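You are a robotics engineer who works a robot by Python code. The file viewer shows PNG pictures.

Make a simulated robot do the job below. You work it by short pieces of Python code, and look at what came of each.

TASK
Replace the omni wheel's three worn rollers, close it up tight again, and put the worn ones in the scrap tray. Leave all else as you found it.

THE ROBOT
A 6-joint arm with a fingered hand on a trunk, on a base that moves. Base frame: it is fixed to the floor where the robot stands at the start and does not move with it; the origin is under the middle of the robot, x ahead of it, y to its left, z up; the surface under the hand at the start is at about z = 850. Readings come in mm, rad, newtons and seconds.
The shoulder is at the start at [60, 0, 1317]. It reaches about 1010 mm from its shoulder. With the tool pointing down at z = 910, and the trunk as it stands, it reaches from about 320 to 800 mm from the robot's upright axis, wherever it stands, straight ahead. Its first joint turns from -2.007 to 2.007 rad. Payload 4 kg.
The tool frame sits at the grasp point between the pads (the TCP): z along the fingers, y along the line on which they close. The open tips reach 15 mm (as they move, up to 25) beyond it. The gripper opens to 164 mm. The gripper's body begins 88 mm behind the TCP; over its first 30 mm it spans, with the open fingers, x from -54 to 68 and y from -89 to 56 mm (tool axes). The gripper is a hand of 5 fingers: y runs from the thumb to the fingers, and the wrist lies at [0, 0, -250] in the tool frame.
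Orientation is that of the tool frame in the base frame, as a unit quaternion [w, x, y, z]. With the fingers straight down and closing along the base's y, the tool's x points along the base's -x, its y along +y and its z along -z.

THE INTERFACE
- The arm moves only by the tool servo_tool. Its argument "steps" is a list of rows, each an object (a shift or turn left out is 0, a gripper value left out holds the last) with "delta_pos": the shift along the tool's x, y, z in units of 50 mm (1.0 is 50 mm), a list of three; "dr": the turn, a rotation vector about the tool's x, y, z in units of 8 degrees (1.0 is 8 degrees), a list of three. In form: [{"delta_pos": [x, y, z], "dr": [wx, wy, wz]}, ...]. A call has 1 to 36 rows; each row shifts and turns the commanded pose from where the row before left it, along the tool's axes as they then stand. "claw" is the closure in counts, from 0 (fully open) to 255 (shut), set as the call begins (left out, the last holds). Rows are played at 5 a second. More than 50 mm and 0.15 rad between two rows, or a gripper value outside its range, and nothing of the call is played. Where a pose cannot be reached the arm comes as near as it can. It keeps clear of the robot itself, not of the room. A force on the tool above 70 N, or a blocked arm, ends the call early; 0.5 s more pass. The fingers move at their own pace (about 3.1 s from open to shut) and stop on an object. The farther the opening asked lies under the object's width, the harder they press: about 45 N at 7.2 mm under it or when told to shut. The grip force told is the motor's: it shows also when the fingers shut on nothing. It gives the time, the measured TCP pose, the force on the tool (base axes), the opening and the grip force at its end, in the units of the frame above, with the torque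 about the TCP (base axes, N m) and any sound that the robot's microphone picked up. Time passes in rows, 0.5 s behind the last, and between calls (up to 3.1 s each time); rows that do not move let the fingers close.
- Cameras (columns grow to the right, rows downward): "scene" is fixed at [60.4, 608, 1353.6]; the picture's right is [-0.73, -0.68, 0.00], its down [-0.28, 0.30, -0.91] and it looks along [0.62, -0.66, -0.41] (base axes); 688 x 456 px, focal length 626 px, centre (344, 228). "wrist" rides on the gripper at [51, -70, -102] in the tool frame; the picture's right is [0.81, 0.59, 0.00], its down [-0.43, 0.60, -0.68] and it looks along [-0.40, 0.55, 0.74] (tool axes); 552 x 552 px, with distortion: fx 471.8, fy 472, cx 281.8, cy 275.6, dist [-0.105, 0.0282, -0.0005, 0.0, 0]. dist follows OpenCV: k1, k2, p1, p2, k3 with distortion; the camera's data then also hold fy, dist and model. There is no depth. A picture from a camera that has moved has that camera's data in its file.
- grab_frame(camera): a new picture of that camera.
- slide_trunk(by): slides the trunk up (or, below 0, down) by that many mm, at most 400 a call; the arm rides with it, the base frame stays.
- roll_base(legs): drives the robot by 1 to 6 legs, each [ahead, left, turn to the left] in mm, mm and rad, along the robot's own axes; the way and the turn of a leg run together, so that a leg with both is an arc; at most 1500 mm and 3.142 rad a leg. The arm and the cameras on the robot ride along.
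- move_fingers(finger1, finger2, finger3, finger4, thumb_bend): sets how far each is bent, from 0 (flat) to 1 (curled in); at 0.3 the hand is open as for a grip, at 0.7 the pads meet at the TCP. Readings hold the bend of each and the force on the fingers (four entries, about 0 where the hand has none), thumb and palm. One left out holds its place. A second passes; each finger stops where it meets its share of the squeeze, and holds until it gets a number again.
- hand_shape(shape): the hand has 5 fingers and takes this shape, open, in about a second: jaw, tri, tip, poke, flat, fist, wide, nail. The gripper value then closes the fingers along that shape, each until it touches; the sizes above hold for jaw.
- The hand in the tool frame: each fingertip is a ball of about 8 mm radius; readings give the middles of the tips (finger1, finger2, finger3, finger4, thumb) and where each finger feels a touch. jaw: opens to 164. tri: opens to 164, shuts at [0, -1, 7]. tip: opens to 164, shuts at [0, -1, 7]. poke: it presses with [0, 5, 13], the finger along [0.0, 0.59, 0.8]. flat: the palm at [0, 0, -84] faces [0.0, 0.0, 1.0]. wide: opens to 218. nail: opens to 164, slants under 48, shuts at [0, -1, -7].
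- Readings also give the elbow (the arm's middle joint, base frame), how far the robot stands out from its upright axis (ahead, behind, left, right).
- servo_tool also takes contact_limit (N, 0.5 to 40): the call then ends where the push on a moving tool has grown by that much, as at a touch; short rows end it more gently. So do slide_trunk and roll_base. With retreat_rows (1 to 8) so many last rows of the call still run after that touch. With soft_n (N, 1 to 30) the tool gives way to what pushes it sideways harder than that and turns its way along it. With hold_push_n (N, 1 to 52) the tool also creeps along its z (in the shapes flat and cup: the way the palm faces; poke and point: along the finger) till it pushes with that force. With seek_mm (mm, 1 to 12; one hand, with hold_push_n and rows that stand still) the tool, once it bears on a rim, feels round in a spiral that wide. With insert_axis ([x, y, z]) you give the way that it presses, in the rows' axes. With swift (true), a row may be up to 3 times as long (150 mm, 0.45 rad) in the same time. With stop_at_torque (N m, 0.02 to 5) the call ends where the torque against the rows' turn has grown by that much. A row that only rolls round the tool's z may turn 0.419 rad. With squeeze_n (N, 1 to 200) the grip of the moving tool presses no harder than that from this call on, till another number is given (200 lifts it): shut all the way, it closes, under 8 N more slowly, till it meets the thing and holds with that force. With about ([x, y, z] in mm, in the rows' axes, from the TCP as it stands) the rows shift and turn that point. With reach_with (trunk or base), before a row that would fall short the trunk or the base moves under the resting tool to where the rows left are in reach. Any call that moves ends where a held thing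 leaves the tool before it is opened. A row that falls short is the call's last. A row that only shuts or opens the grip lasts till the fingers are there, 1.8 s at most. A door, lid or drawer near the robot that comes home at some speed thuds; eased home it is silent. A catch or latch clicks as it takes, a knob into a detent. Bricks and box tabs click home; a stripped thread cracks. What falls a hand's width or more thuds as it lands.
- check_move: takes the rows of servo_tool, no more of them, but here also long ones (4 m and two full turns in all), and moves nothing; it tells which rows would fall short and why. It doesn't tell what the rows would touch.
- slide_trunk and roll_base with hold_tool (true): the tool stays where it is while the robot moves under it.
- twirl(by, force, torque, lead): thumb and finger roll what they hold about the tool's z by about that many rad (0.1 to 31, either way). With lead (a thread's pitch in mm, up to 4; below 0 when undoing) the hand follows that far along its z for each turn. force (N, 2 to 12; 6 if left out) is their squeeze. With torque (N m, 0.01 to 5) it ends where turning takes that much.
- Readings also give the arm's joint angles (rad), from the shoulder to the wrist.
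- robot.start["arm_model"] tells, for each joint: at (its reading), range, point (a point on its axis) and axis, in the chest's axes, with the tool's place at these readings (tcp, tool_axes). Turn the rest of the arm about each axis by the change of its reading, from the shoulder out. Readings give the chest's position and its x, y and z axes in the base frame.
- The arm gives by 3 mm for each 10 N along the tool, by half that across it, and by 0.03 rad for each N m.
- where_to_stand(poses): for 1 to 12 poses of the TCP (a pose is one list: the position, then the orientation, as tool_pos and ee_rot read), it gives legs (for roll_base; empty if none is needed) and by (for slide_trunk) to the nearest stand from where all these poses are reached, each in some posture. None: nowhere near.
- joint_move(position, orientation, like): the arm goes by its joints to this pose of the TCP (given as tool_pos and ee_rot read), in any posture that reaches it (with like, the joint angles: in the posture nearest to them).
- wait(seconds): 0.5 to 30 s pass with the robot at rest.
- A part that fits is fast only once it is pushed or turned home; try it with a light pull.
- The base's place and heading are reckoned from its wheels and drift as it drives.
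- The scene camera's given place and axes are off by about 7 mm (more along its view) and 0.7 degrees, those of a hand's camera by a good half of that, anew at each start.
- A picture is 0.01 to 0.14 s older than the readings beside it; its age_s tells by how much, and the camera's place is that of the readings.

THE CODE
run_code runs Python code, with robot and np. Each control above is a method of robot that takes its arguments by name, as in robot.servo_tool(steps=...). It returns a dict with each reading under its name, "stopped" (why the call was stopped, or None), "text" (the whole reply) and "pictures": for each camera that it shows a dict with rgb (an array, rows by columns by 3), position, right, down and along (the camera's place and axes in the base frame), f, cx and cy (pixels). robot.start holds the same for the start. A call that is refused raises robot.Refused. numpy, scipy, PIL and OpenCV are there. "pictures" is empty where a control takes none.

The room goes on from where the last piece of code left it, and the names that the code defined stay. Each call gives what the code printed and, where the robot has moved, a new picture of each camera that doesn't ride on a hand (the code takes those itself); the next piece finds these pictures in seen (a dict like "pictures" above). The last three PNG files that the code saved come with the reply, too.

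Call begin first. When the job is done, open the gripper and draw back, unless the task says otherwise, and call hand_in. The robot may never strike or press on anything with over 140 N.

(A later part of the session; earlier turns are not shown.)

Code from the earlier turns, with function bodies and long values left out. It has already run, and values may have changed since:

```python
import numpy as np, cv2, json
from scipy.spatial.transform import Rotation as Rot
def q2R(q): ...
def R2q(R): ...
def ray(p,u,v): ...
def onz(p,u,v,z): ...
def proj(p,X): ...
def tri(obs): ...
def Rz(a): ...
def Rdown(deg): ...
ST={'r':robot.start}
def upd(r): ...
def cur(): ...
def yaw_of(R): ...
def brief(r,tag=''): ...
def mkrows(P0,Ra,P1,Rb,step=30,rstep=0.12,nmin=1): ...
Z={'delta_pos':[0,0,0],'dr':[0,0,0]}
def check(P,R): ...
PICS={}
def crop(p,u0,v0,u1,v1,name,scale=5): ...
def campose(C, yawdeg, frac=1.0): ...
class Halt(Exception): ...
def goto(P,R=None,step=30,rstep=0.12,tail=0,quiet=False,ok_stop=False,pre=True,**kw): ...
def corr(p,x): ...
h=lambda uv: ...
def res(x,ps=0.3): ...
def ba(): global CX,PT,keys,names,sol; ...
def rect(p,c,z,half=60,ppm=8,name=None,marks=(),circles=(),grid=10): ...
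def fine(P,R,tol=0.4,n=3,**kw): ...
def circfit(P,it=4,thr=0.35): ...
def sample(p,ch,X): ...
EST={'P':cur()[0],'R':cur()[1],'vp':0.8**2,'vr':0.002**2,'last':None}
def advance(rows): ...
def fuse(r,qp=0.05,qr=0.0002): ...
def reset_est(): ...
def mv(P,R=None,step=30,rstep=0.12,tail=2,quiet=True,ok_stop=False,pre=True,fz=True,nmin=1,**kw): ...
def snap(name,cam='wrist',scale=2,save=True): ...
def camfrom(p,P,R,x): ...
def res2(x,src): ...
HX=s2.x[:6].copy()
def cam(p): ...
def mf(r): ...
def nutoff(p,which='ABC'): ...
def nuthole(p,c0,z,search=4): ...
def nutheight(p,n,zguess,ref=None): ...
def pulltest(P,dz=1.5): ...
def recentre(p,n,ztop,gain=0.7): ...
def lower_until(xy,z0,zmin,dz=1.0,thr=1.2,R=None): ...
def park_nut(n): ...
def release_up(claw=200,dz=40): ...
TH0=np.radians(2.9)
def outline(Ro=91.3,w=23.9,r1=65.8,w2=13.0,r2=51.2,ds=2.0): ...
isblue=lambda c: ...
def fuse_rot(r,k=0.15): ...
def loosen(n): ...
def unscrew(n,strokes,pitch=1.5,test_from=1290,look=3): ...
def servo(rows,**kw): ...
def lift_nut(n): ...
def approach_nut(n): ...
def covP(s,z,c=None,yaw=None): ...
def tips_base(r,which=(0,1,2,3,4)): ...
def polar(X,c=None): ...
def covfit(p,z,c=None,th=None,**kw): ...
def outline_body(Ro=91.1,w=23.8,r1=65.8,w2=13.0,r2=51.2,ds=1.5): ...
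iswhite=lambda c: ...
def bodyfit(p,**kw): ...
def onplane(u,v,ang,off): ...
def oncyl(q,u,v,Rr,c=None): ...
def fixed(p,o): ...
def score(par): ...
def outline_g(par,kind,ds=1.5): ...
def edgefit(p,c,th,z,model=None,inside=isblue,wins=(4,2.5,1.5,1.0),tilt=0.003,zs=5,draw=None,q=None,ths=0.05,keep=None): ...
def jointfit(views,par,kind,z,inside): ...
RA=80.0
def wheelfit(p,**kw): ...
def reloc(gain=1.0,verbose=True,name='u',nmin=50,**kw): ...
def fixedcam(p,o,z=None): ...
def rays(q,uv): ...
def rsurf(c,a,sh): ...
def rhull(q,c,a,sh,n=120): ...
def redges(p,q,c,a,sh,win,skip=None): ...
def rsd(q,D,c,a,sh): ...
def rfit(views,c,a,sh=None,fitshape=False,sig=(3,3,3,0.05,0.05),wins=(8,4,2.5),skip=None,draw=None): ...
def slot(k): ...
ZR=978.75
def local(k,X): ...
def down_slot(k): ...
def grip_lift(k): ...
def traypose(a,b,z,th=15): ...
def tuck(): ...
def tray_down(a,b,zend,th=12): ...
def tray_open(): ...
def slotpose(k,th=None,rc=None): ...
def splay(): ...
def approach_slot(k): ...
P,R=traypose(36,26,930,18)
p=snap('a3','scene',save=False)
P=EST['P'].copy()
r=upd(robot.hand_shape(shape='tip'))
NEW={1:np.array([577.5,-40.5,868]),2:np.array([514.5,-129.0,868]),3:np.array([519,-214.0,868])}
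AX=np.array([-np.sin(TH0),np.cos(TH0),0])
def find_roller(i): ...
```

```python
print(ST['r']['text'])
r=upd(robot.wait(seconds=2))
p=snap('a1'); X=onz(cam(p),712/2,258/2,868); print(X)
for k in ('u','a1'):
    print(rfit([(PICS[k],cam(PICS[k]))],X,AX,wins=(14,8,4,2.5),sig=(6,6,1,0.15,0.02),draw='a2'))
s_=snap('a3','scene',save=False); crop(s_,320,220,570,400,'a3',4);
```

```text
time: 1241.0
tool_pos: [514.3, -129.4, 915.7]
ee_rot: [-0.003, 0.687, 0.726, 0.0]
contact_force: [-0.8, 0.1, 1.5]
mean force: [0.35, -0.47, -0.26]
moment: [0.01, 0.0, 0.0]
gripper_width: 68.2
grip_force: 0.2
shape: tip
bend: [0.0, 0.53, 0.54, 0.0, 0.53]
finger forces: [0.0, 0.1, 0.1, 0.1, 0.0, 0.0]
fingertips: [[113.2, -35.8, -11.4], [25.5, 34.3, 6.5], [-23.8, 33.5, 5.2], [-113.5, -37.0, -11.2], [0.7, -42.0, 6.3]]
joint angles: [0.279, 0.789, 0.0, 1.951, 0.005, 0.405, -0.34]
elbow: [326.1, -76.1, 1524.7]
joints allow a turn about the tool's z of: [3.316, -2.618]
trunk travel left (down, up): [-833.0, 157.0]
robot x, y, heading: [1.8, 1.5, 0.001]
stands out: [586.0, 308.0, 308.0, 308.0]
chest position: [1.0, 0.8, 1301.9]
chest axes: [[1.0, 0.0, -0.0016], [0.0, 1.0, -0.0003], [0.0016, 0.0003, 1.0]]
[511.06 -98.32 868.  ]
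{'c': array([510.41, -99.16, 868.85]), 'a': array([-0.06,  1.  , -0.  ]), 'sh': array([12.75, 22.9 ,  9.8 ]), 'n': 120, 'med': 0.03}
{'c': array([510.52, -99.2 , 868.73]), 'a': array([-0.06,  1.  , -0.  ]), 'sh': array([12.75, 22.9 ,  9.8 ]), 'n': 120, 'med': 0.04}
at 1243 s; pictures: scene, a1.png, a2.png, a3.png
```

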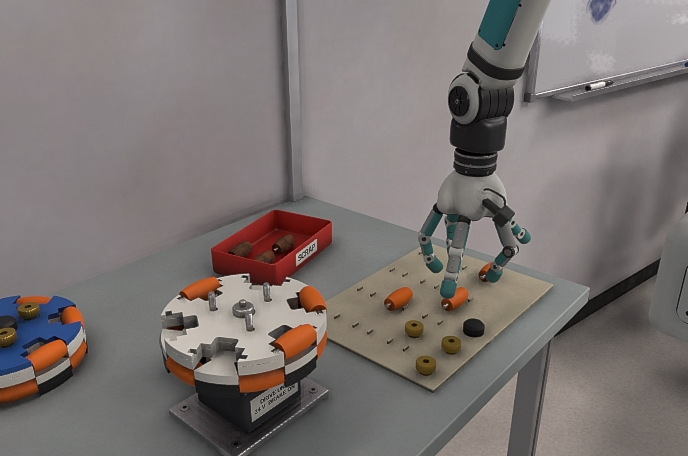

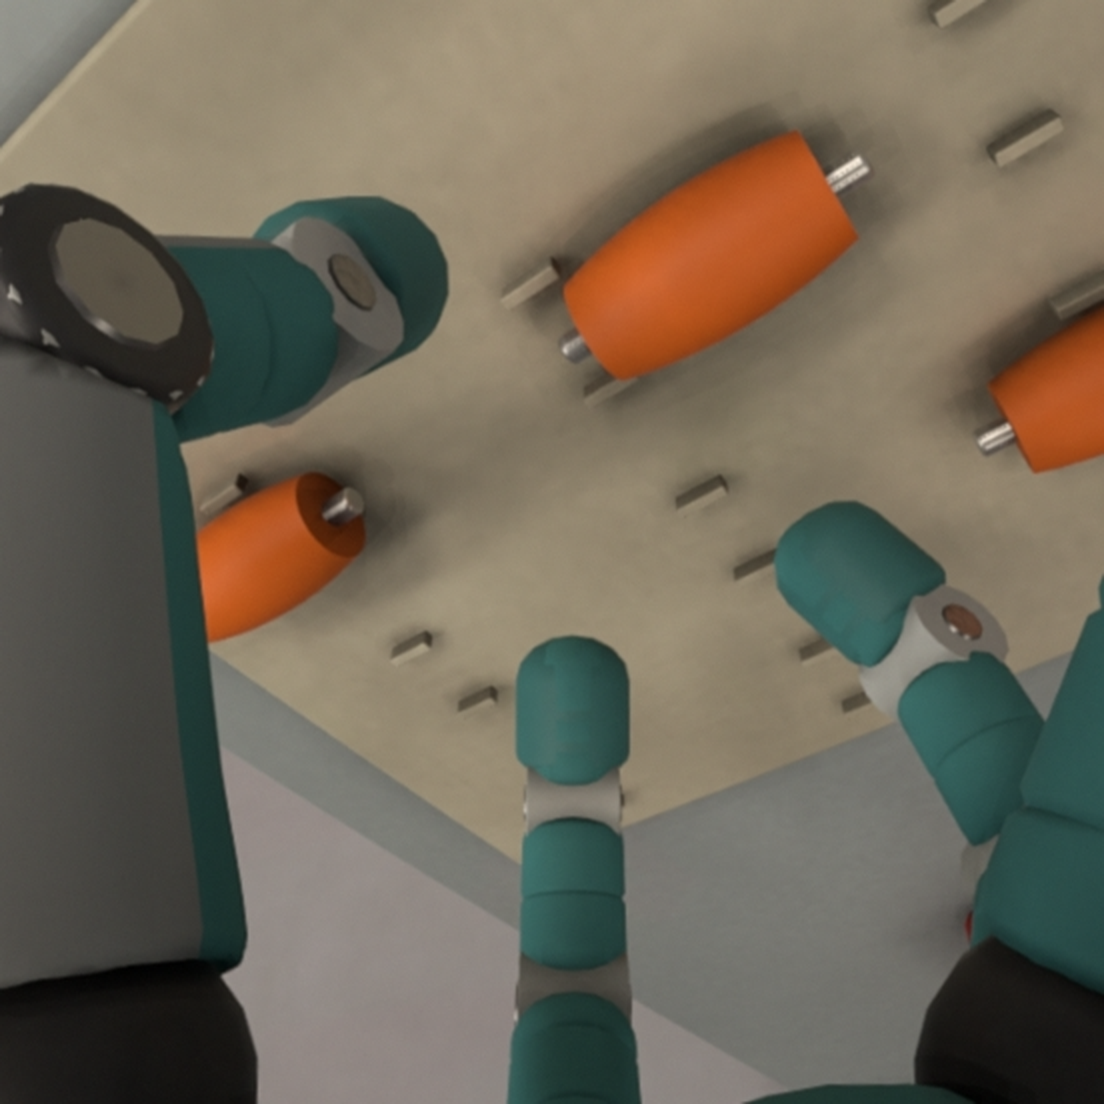

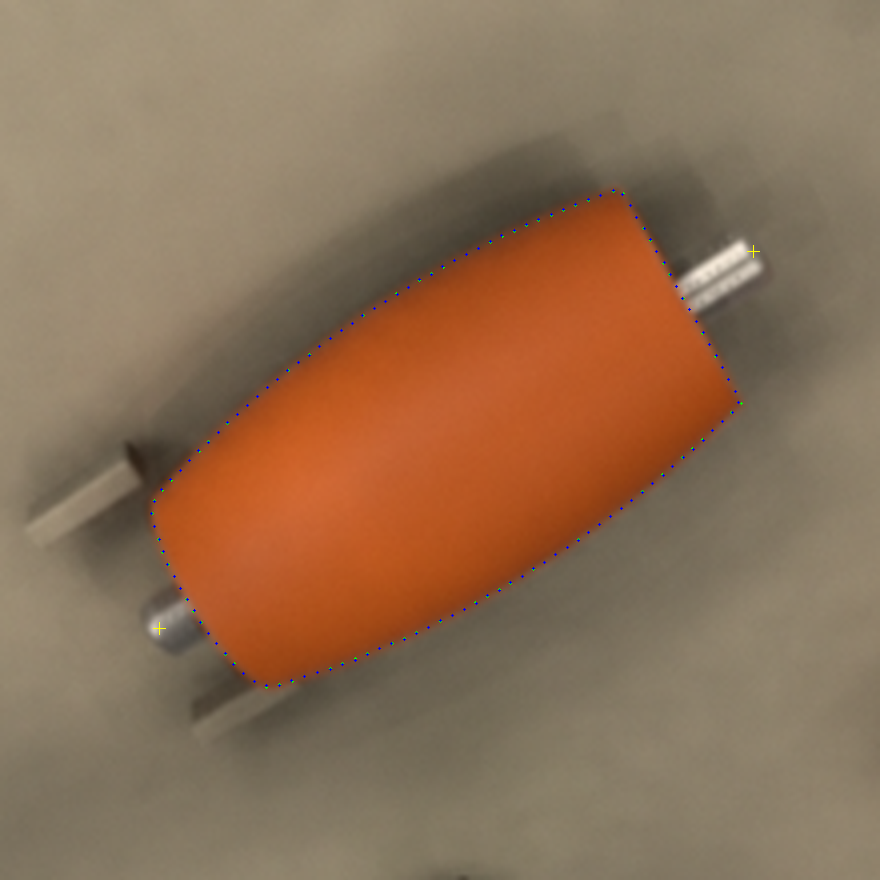

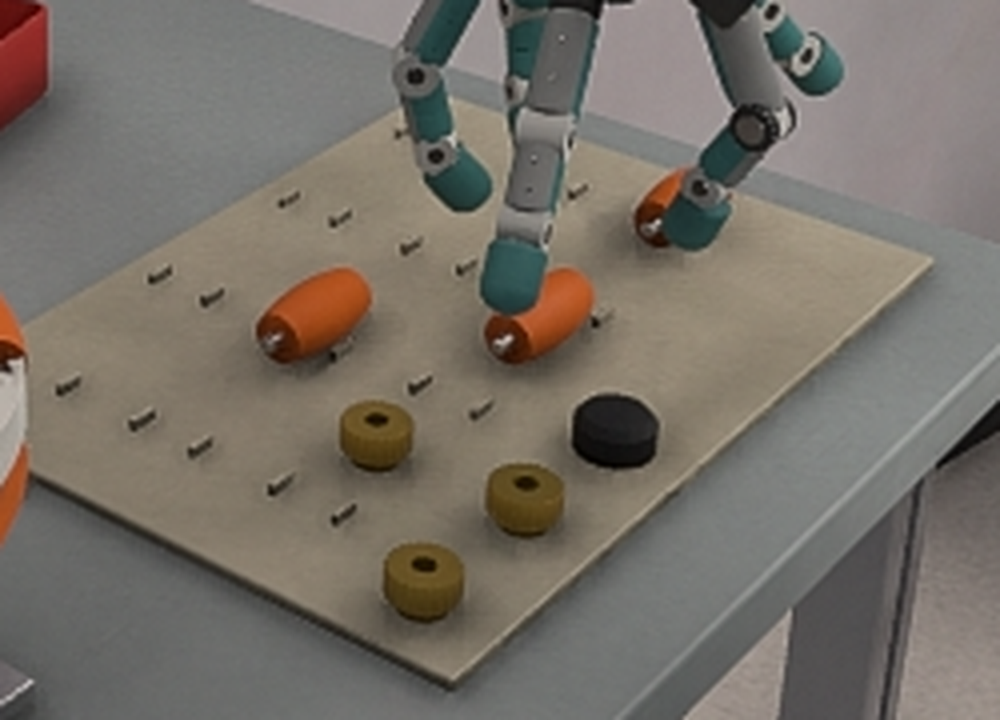

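```python
def rollerpose(c,a):
    a=a.copy(); a[2]=0; a/=np.linalg.norm(a); z=np.array([0,0,-1.]); R=np.c_[a,np.cross(z,a),z]; return c-R@np.array([0,-1.8,6.3]),R
def see_roller(c,a,wins=(10,5,2.5)):
    p=snap('u',save=False); o=rfit([(p,cam(p))],c,a,wins=wins,sig=(6,6,1.5,0.15,0.02)); print('  roller',o['c'],o['a'],o['n'],o['med'])
    if o['n']<50 or o['med']>0.2: snap('a1'); raise Halt('roller not where expected')
    return o['c'],o['a']
QT=camfrom(PICS['u'],np.zeros(3),np.eye(3),HX)
def inhand(draw=None,c0=(0,-1.8,6.5),a0=(1,0,0)):
    p=snap('u',save=False); o=rfit([(p,QT)],c0,a0,wins=(9,4,2.5),sig=(3,1.5,2,0.06,0.06),draw=draw); print('  in hand',o['c'],o['a']*100,o['n'],o['med']); return o
def pick_roller(c,a):
    for dz,cl in ((40,180),(20,188),(8,192)):
        P,R=rollerpose(c,a); r=mv(P+[0,0,dz],R,step=8,tail=3,fz=False,claw=cl); c,a=see_roller(c,a)
    P,R=rollerpose(c,a); r=mv(P,R,step=3,tail=3,fz=False); print(mf(r),r['tool_pos']); c,a=see_roller(c,a)
    P,R=rollerpose(c,a); r=mv(P,R,step=3,tail=1,fz=False)
    r=servo([Z]*9,claw=238,squeeze_n=10); brief(r); print(r['finger forces'])
    r=mv(P+[0,0,12],R,step=2,tail=1,fz=False); r=mv(P+[0,0,50],R,step=8,tail=3); print(mf(r),r['finger forces'])
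    return inhand('a2')
ih=pick_roller(np.array([510.5,-99.2,868.7]),np.array([-0.06,1,0])); snap('a1');
```

```text
roller [510.77 -99.69 869.13] [-0.07  1.    0.  ] 96 0.05
  roller [509.78 -98.52 869.4 ] [-0.06  1.    0.  ] 98 0.03
  roller [510.19 -98.96 869.38] [-0.05  1.    0.  ] 107 0.03
[-0.36 -0.49 -0.08] [511.3, -98.4, 876.4]
  roller [510.77 -98.94 869.27] [-0.06  1.    0.  ] 92 0.04
 t 1251.5 pos [512.4, -98.9, 877.4] yaw -86.7 F [0.2, -0.2, -0.3] M [-0.03, -0.03, 0.04] w 27.3 g 9.8 stop None
    ['mean force: [0.15, 0.01, 0.21]', 'touch: [-, [10.6, 9.7, 6.6], [-11.5, 9.6, 6.6], -, [-0.2, -14.5, 5.9]]', "joints allow a turn about the tool's z of: [3.316, -2.618]"]
[0.0, 4.2, 4.7, 0.0, 8.4, 0.0]
[ 0.39 -0.12 -0.31] [0.0, 4.7, 4.6, 0.0, 9.1, 0.0]
  in hand [ 0.17 -2.6   6.24] [100.     0.3    0.55] 58 0.03
at 1255 s; pictures: scene, a2.png, a1.png
```

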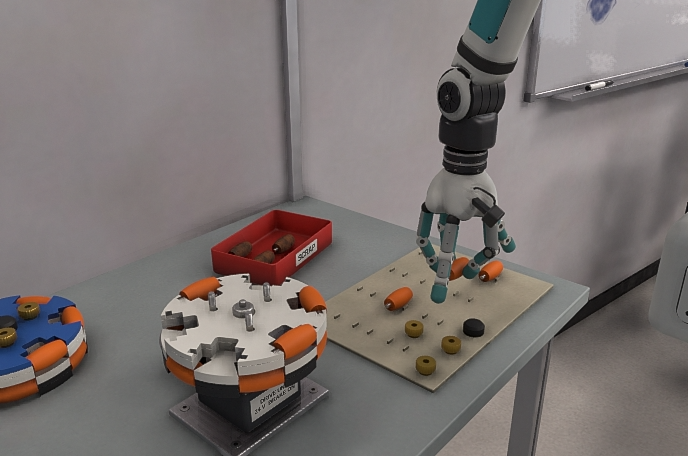

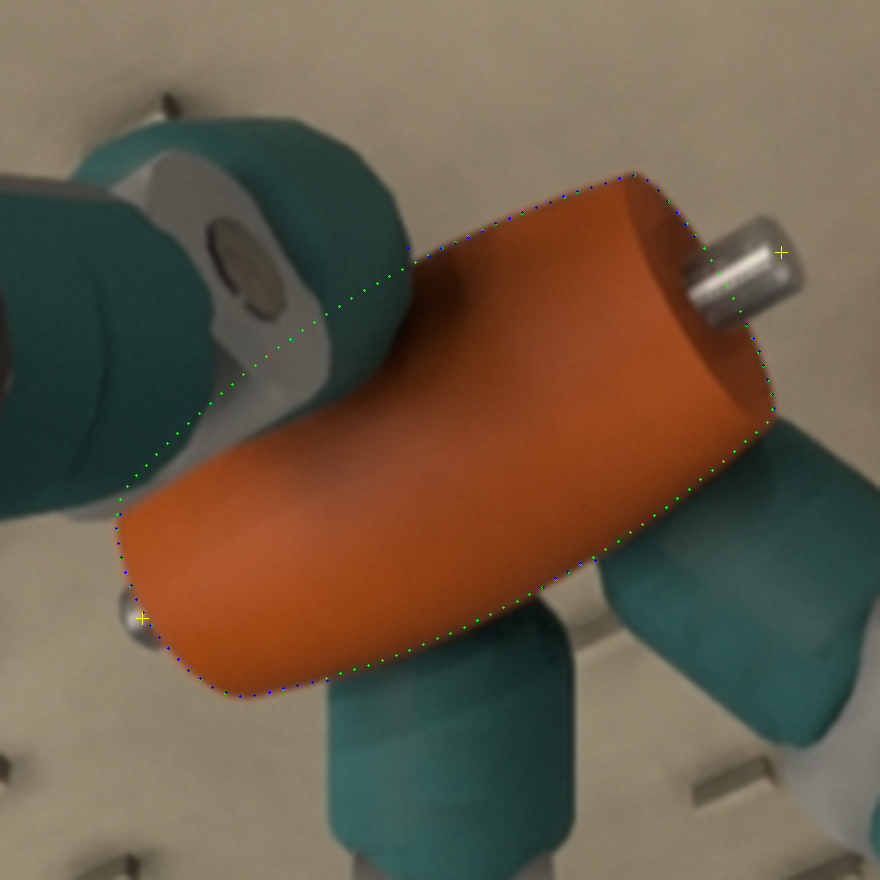

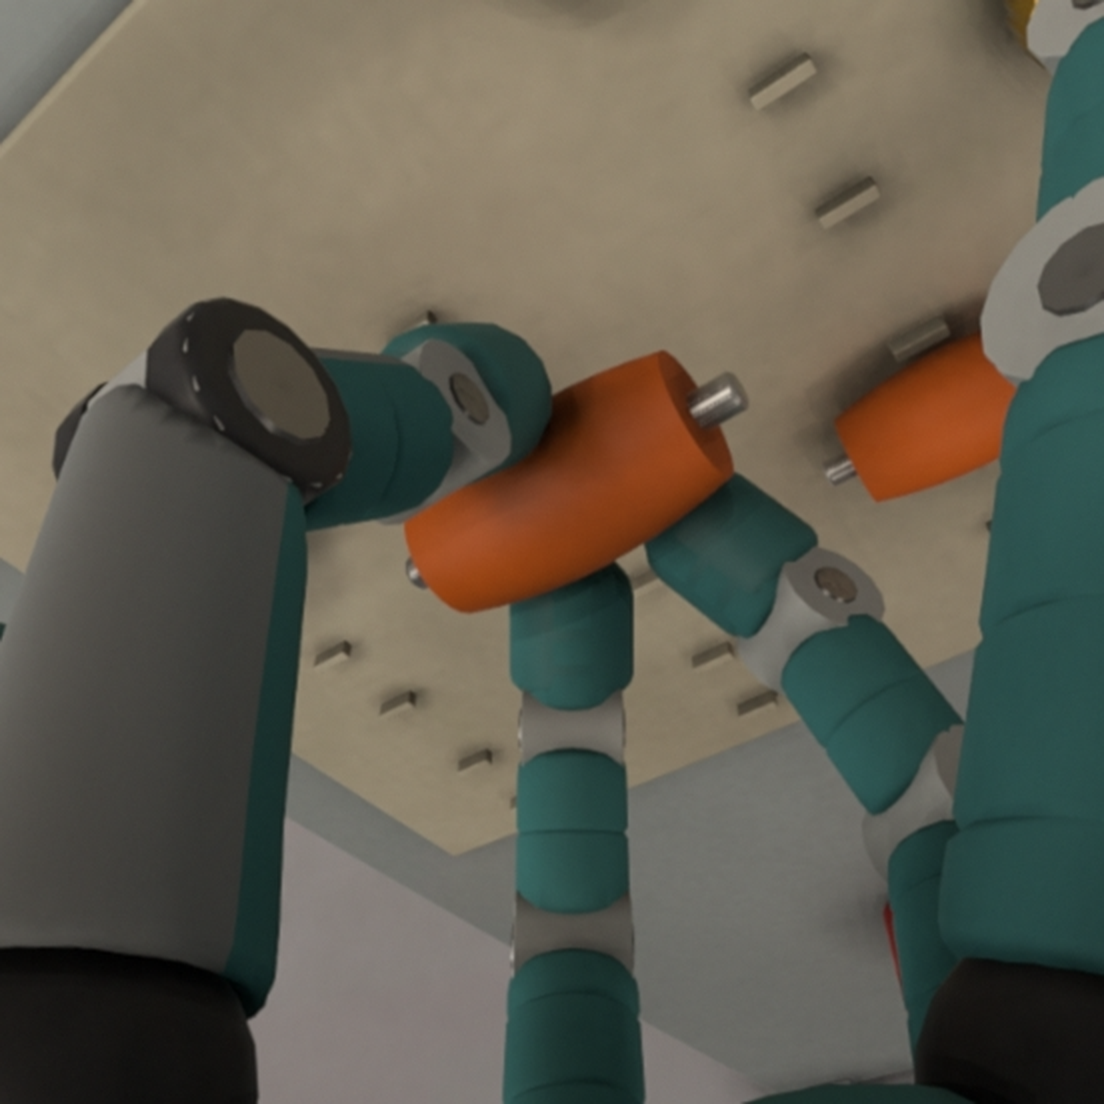

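```python
def placepose(k,ih):
    P,R=slotpose(k); a=ih['a']; ax=np.cross(a,[1.,0,0]); Rc=Rot.from_rotvec(ax).as_matrix()   # turns a onto tool x
    R=R@Rc; c=slot(k)[0].copy(); c[2]=ZR
    return c-R@ih['c'],R
def roller_local(k,ih):
    c=EST['P']+EST['R']@ih['c']; a=EST['R']@ih['a']; _,er,et=slot(k); L=local(k,c)[0]-[RA,0,ZR]; return L,np.degrees([a@er,a[2]])
def insert_roller(k,steps):
    global ih
    for dz in steps:
        P,R=placepose(k,ih); r=mv(P+[0,0,dz],R,step=4 if dz<20 else 15,rstep=0.08,tail=3,fz=False); f=mf(r)
        o=reloc(verbose=False); p=PICS['u']; ih=rfit([(p,QT)],ih['c'],ih['a'],wins=(4,2.5),sig=(1,0.7,0.7,0.02,0.02))
        print(dz,'F',f,r['finger forces'],'roller',*roller_local(k,ih),'ih',ih['c'],ih['n'],ih['med'],'fit',o and (o['n'],o['med']))
        if np.linalg.norm(f-[0,0,-0.4])>2.5: print('CONTACT'); return False
    return True
r=mv(np.r_[EST['P'][:2],1065],step=20)
r=mv([580,280,1065],Rdown(-30),step=20,rstep=0.1,tail=3); fuse_rot(r); reloc(); ih=inhand()
insert_roller(1,(45,25,15,15,10,7))
snap('a1'); p=snap('a3','scene',save=False); crop(p,100,230,290,400,'a3',6);
```

```text
reloc [-0.52 -1.63 -2.36] yaw -0.16 [-0.07  0.  ] 159 0.11
  in hand [ 0.15 -2.46  6.19] [100.     0.56   0.35] 55 0.05
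45 F [ 0.13  0.05 -0.39] [0.0, 4.8, 5.3, 0.0, 9.8, 0.0] roller [-0.5   0.23 44.6 ] [0.12 0.09] ih [ 0.25 -2.62  6.08] 60 0.04 fit (160, 0.16)
25 F [ 0.   -0.04 -0.63] [0.0, 4.8, 5.3, 0.1, 9.7, 0.0] roller [-0.27 -0.9  25.75] [0.04 0.06] ih [ 0.35 -2.71  5.94] 59 0.04 fit (137, 0.2)
15 F [-0.11  0.01 -0.35] [0.0, 4.6, 5.5, 0.1, 9.7, 0.1] roller [ 0.14  0.18 14.67] [-1.62 -0.39] ih [ 0.55 -2.67  5.78] 59 0.04 fit (108, 0.17)
15 F [-0.27  0.12 -0.33] [0.0, 4.6, 5.8, 0.0, 9.8, 0.0] roller [-0.13  0.44 15.11] [0.46 0.04] ih [ 0.31 -2.72  5.81] 56 0.04 fit (102, 0.22)
10 F [ 0.17 -0.04 -0.11] [0.0, 4.5, 5.8, 0.1, 9.9, 0.0] roller [-0.02  0.39  9.52] [ 0.32 -0.01] ih [ 0.28 -2.73  5.84] 57 0.05 fit (99, 0.24)
7 F [-0.12  0.12 -0.16] [0.0, 4.6, 5.8, 0.0, 9.9, 0.0] roller [-0.27  0.17  6.89] [-0.11  0.02] ih [ 0.04 -2.59  6.06] 57 0.07 fit (102, 0.2)
at 1269 s; pictures: scene, a1.png, a3.png
```

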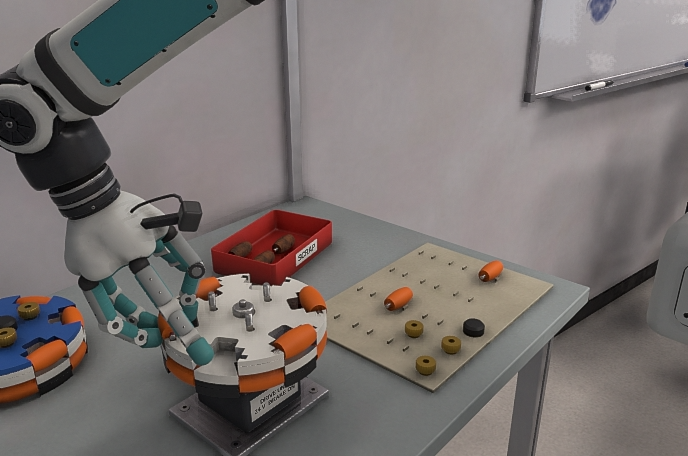

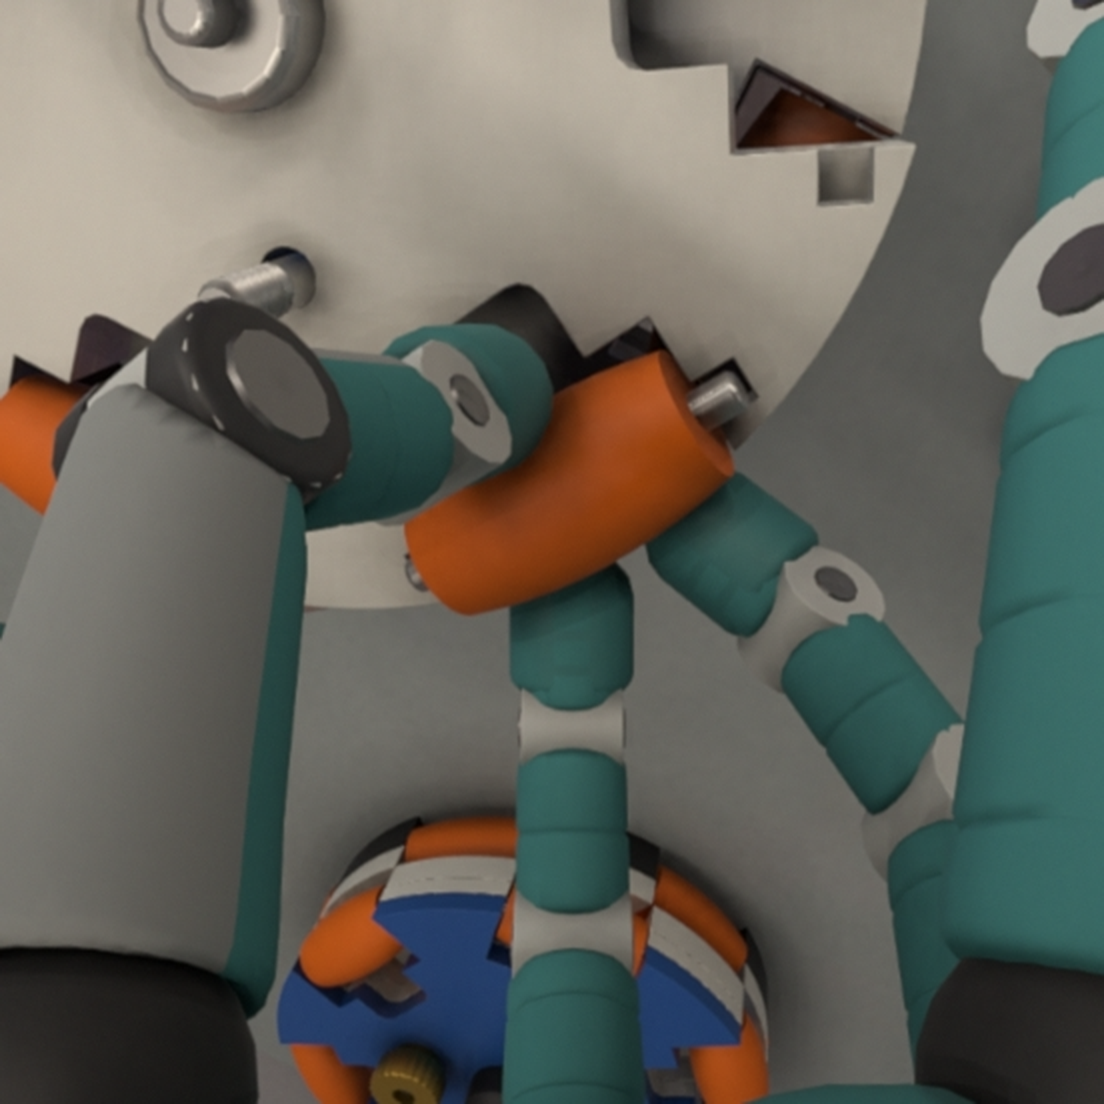

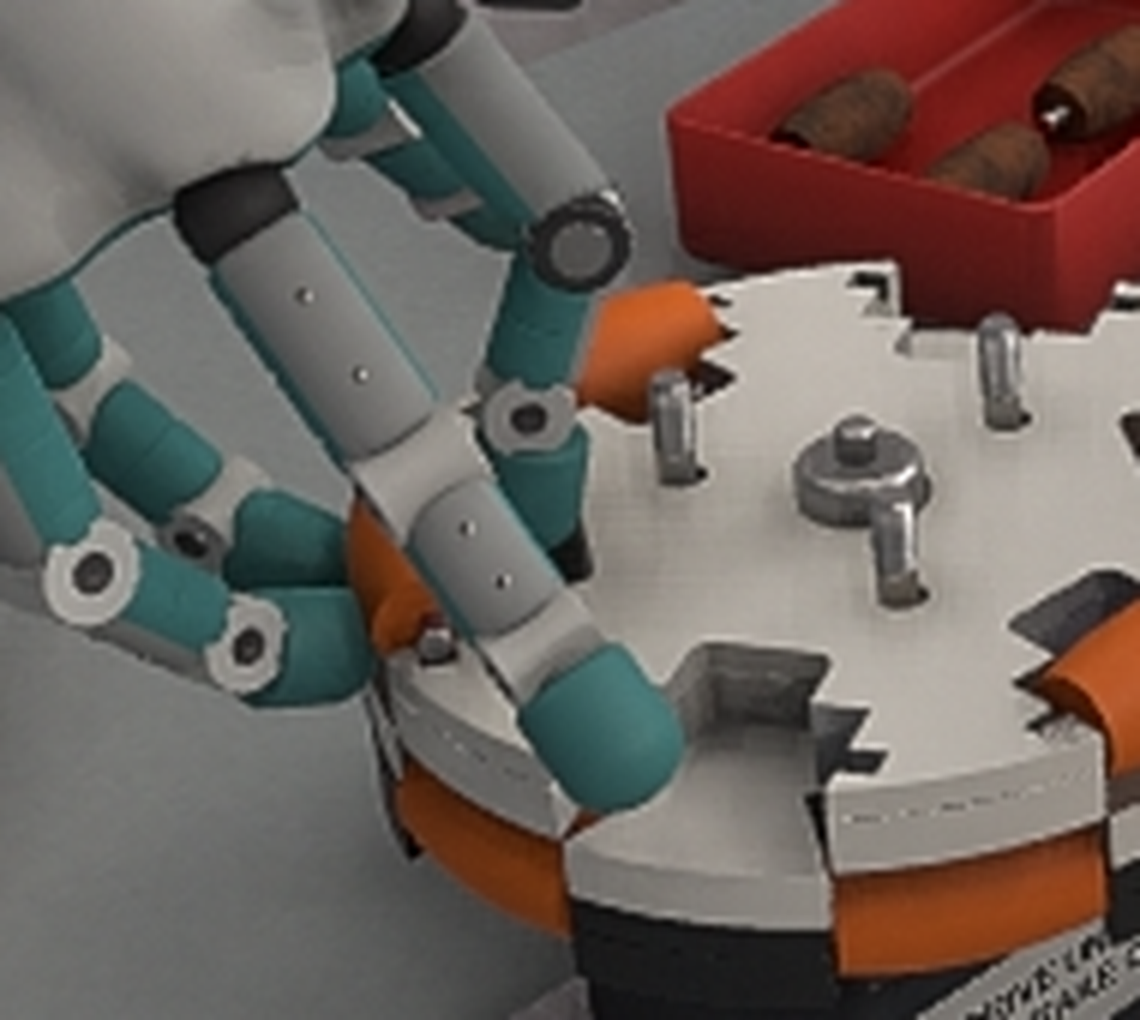

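```python
print(ST['r']['bend'],local(1,tips_base(ST['r'])))
splay()
ok=insert_roller(1,(6.5,4.5,2.5,1.2,0.3)); print(ok)
snap('a1');
```

```text
[0.2, 0.64, 0.65, 0.17, 0.63] [[  55.16   94.5   998.26]
 [  96.97   11.69  980.14]
 [  96.43  -12.49  978.91]
 [  52.49  -99.91 1000.42]
 [  63.39    1.07  991.02]]
[0.2, 0.64, 0.64, 0.08, 0.63] [0.1, 4.7, 4.8, 0.0, 9.3, 0.0]
6.5 F [-0.25  0.1  -0.35] [0.0, 4.7, 4.9, 0.1, 9.3, 0.0] roller [ 0.15 -0.88  6.36] [0.05 0.13] ih [ 0.1  -2.45  6.09] 58 0.05 fit (100, 0.21)
4.5 F [-0.12  0.17 -0.34] [0.0, 4.7, 4.8, 0.0, 9.3, 0.0] roller [0.01 0.18 4.61] [-0.11  0.14] ih [-0.25 -2.26  6.42] 59 0.08 fit (101, 0.14)
2.5 F [-0.07  0.11 -0.06] [0.0, 4.8, 4.9, 0.0, 9.4, 0.0] roller [ 0.01 -0.26  2.9 ] [-0.01  0.06] ih [-0.32 -2.19  6.52] 63 0.1 fit (104, 0.2)
1.2 F [-0.35 -0.33 -0.27] [0.0, 4.8, 5.0, 0.1, 9.4, 0.1] roller [ 0.24 -0.72  0.31] [-0.32  0.31] ih [-0.59 -2.01  6.8 ] 60 0.1 fit (100, 0.18)
0.3 F [ 0.35 -0.62 -0.32] [0.0, 4.7, 5.1, 0.0, 9.5, 0.0] roller [0.12 0.59 0.25] [ 0.01 -0.11] ih [-0.4  -2.1   6.58] 48 0.06 fit (101, 0.16)
True
at 1279 s; pictures: scene, a1.png
```

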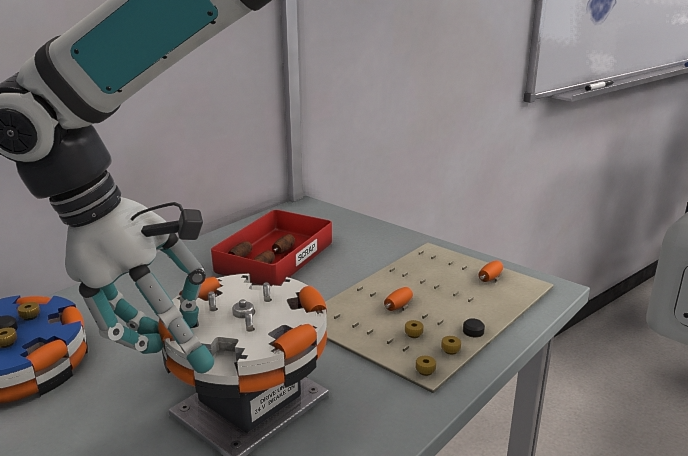

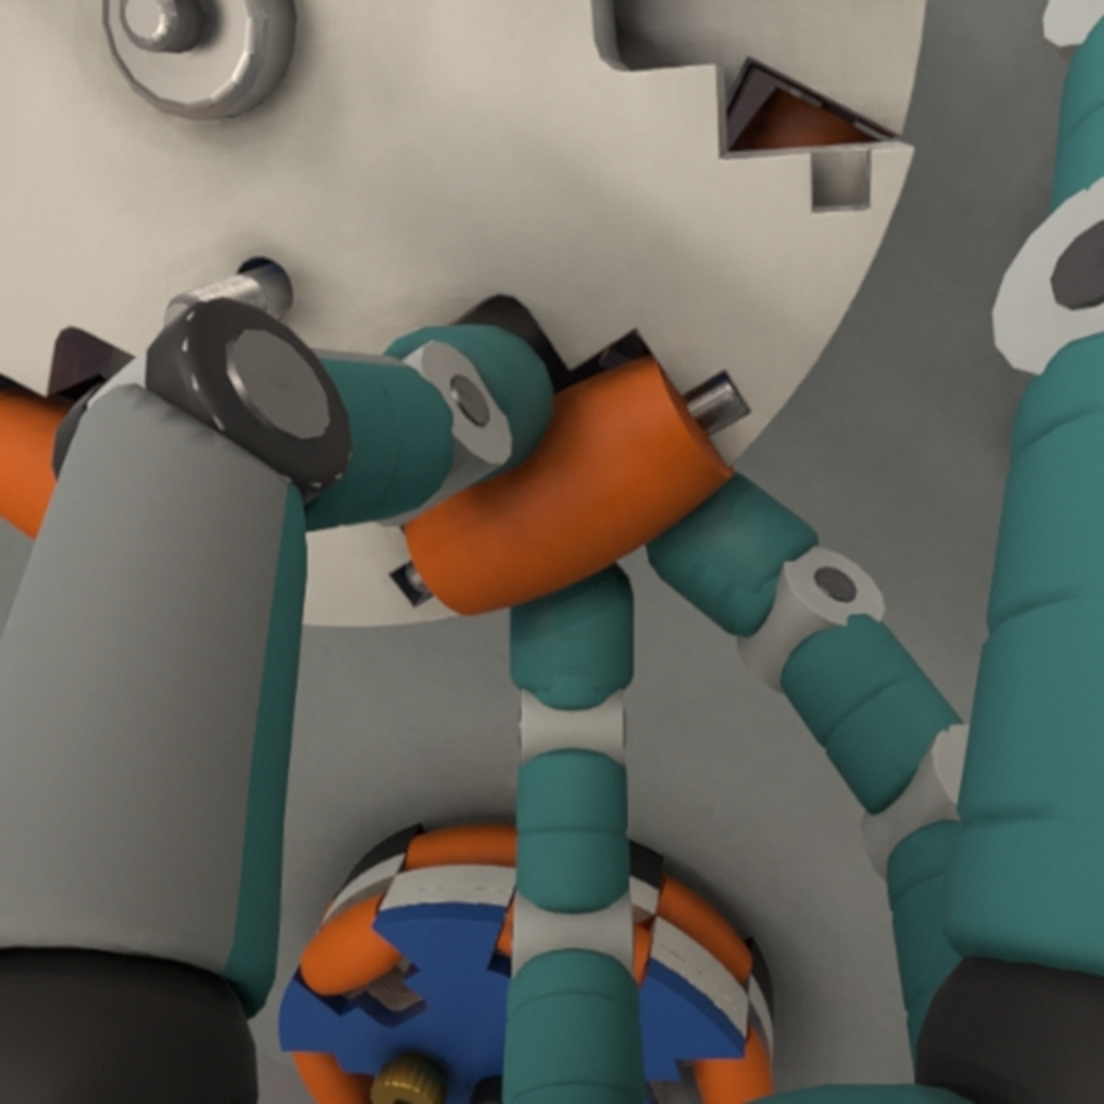

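```python
def release_roller(k):
    for i in range(2): r=upd(robot.move_fingers(finger2=0.612,finger3=0.612,thumb_bend=0.615))
    print(r['contact_force'],r['finger forces'],r['fingertips'])
    P=EST['P'].copy(); zt=EST['R'][:,2]
    for s in (4,10,22):
        r=mv(P-zt*s,step=3,tail=2,fz=False); print(s,mf(r),r['finger forces'])
    r=mv(P-zt*22+[0,0,25],step=8,tail=3,fz=False); o=reloc()
    p=PICS['u']; c,er,et=slot(k); c[2]=ZR; f=rfit([(p,fixedcam(p,o))],c,et,wins=(6,3,2.5),sig=(2,2,2,.05,.05),draw='a2')
    print('seated',local(k,f['c'])[0]-[RA,0,ZR],np.degrees([f['a']@er,f['a'][2]]),f['n'],f['med'])
release_roller(1); snap('a1');
```

```text
[0.1, -0.1, 0.4] [0.0, 0.0, 0.0, 0.1, 0.0, 0.1] [[96.2, -30.6, 2.5], [15.8, 21.2, 5.8], [-16.3, 21.2, 6.1], [-110.2, -36.1, -9.9], [0.6, -25.9, 6.0]]
4 [-0.31 -0.13 -0.01] [0.0, 0.0, 0.1, 0.0, 0.1, 0.0]
10 [-0.2   0.06 -0.05] [0.0, 0.0, 0.0, 0.0, 0.0, 0.1]
22 [-0.34  0.25  0.  ] [0.0, 0.0, 0.0, 0.0, 0.0, 0.0]
reloc [-0.48 -0.28 -1.18] yaw -0.03 [ 0.04 -0.01] 155 0.14
seated [0.22 0.65 0.22] [0.16 0.02] 92 0.08
at 1286 s; pictures: scene, a2.png, a1.png
```

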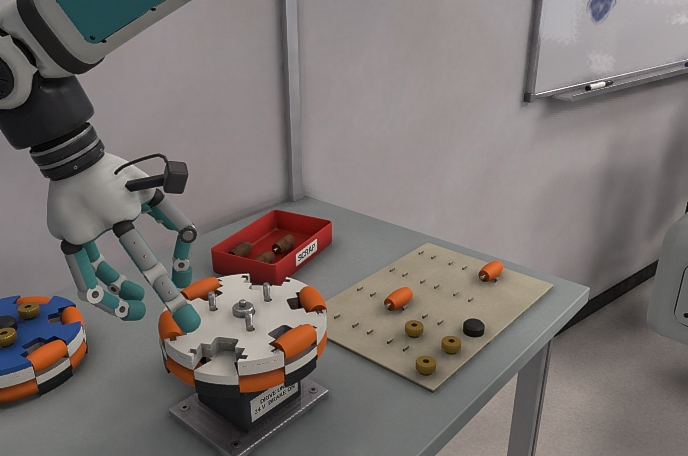

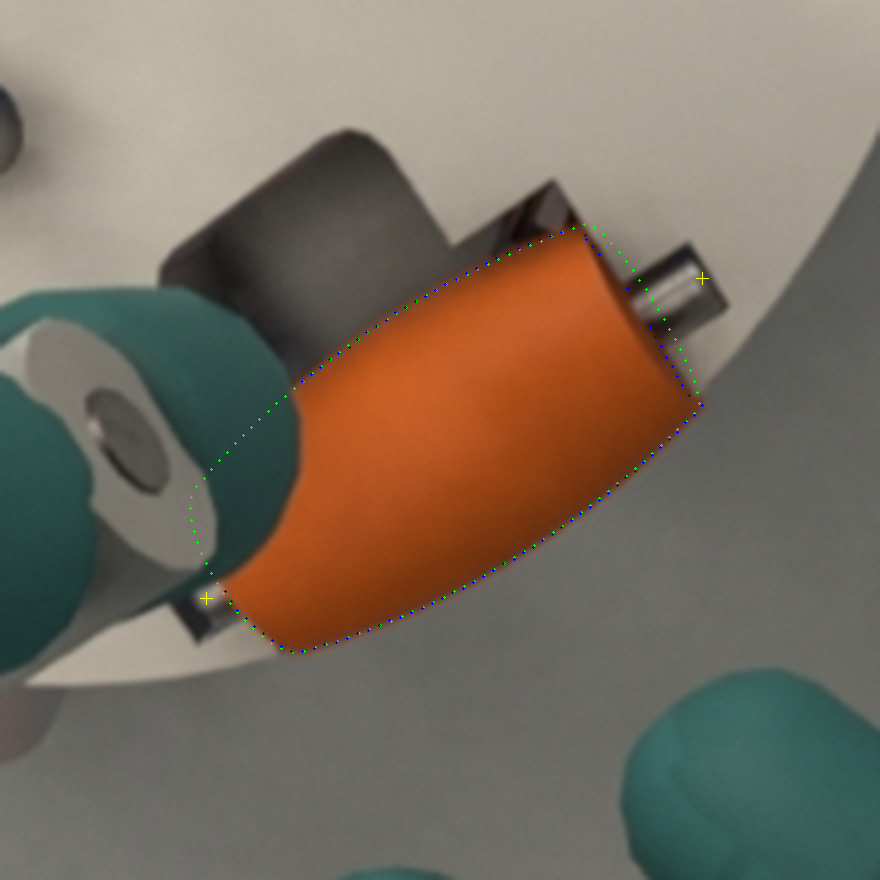

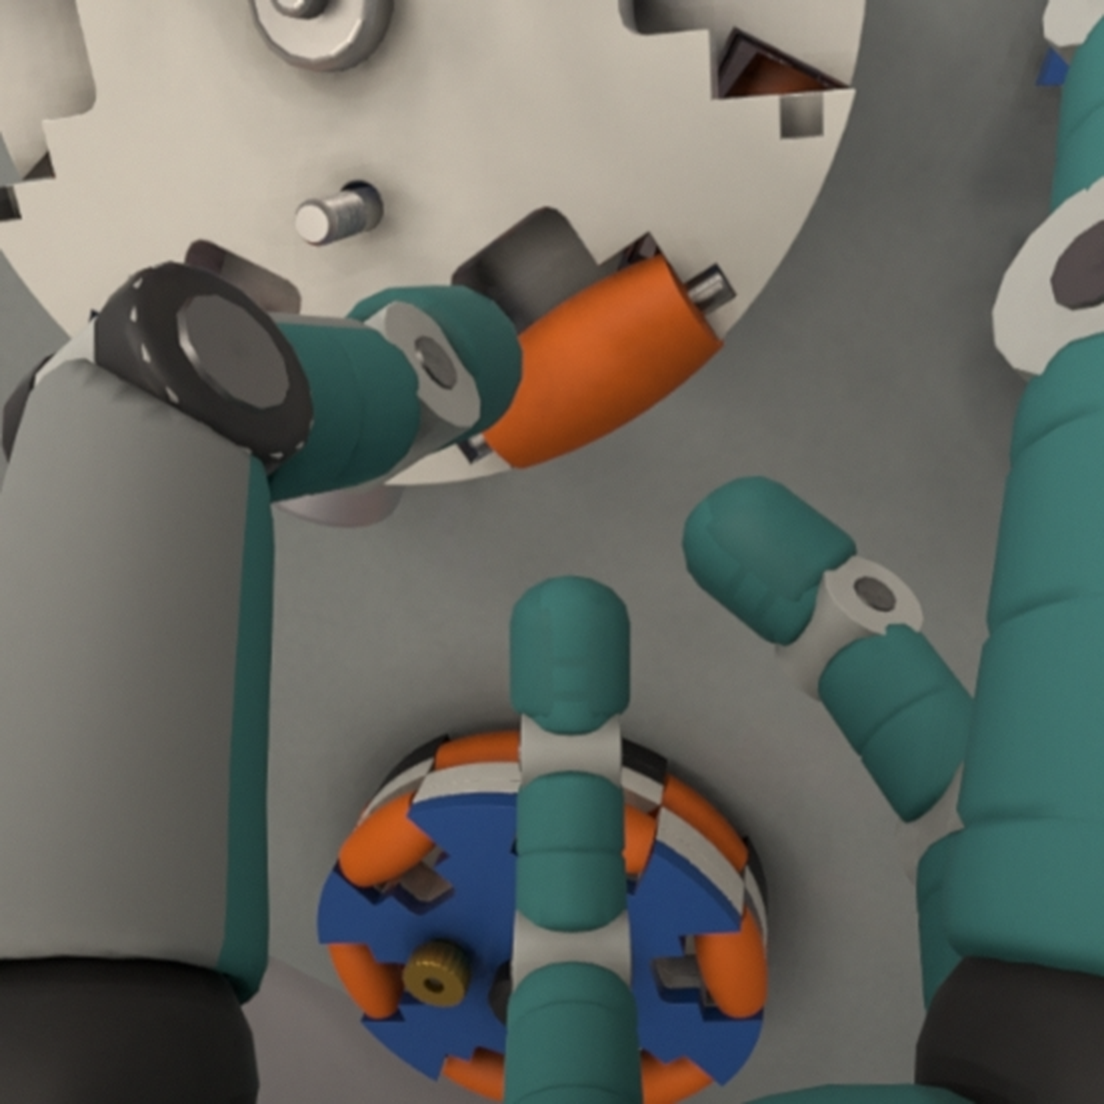

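```python
def fetch(i):
    r=mv([EST['P'][0]-10,EST['P'][1]-20,1075],Rdown(yaw_of(EST['R'])),step=15,rstep=0.08)
    r=upd(robot.hand_shape(shape='tip'))
    c=NEW[i]
    r=mv(np.r_[c[:2],1070],Rdown(-87),claw=170,step=25); fuse_rot(r)
    r=mv(np.r_[c[:2],940],step=20,tail=3); fuse_rot(r)
    c,a=see_roller(c,AX,wins=(18,10,5,2.5))
    return pick_roller(c,a)
ih=fetch(1); snap('a1');
```

```text
roller [573.7  -40.14 869.31] [-0.05  1.    0.  ] 100 0.08
  roller [573.28 -40.12 870.11] [-0.05  1.    0.  ] 95 0.04
  roller [573.05 -40.56 869.69] [-0.06  1.    0.  ] 99 0.04
  roller [572.91 -39.39 870.32] [-0.05  1.    0.  ] 111 0.04
[-0.06  0.34 -0.05] [574.0, -39.7, 875.3]
  roller [572.41 -39.76 871.14] [-0.05  1.    0.  ] 104 0.04
 t 1303.3 pos [573.8, -41.0, 876.8] yaw -86.9 F [-0.9, -1.1, 0.0] M [-0.01, 0.0, 0.0] w 25.6 g 10.1 stop None
    ['mean force: [-0.14, 0.15, 0.16]', 'touch: [-, [10.0, 10.4, 5.7], [-10.1, 9.7, 6.8], -, [0.2, -14.6, 5.6]]', "joints allow a turn about the tool's z of: [3.142, -2.793]"]
[0.0, 5.0, 4.8, 0.1, 9.4, 0.0]
[-0.19  0.09 -0.3 ] [0.1, 5.1, 4.8, 0.0, 9.6, 0.0]
  in hand [ 0.17 -3.05  5.93] [100.     0.19   0.8 ] 60 0.04
at 1307 s; pictures: scene, a2.png, a1.png
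```

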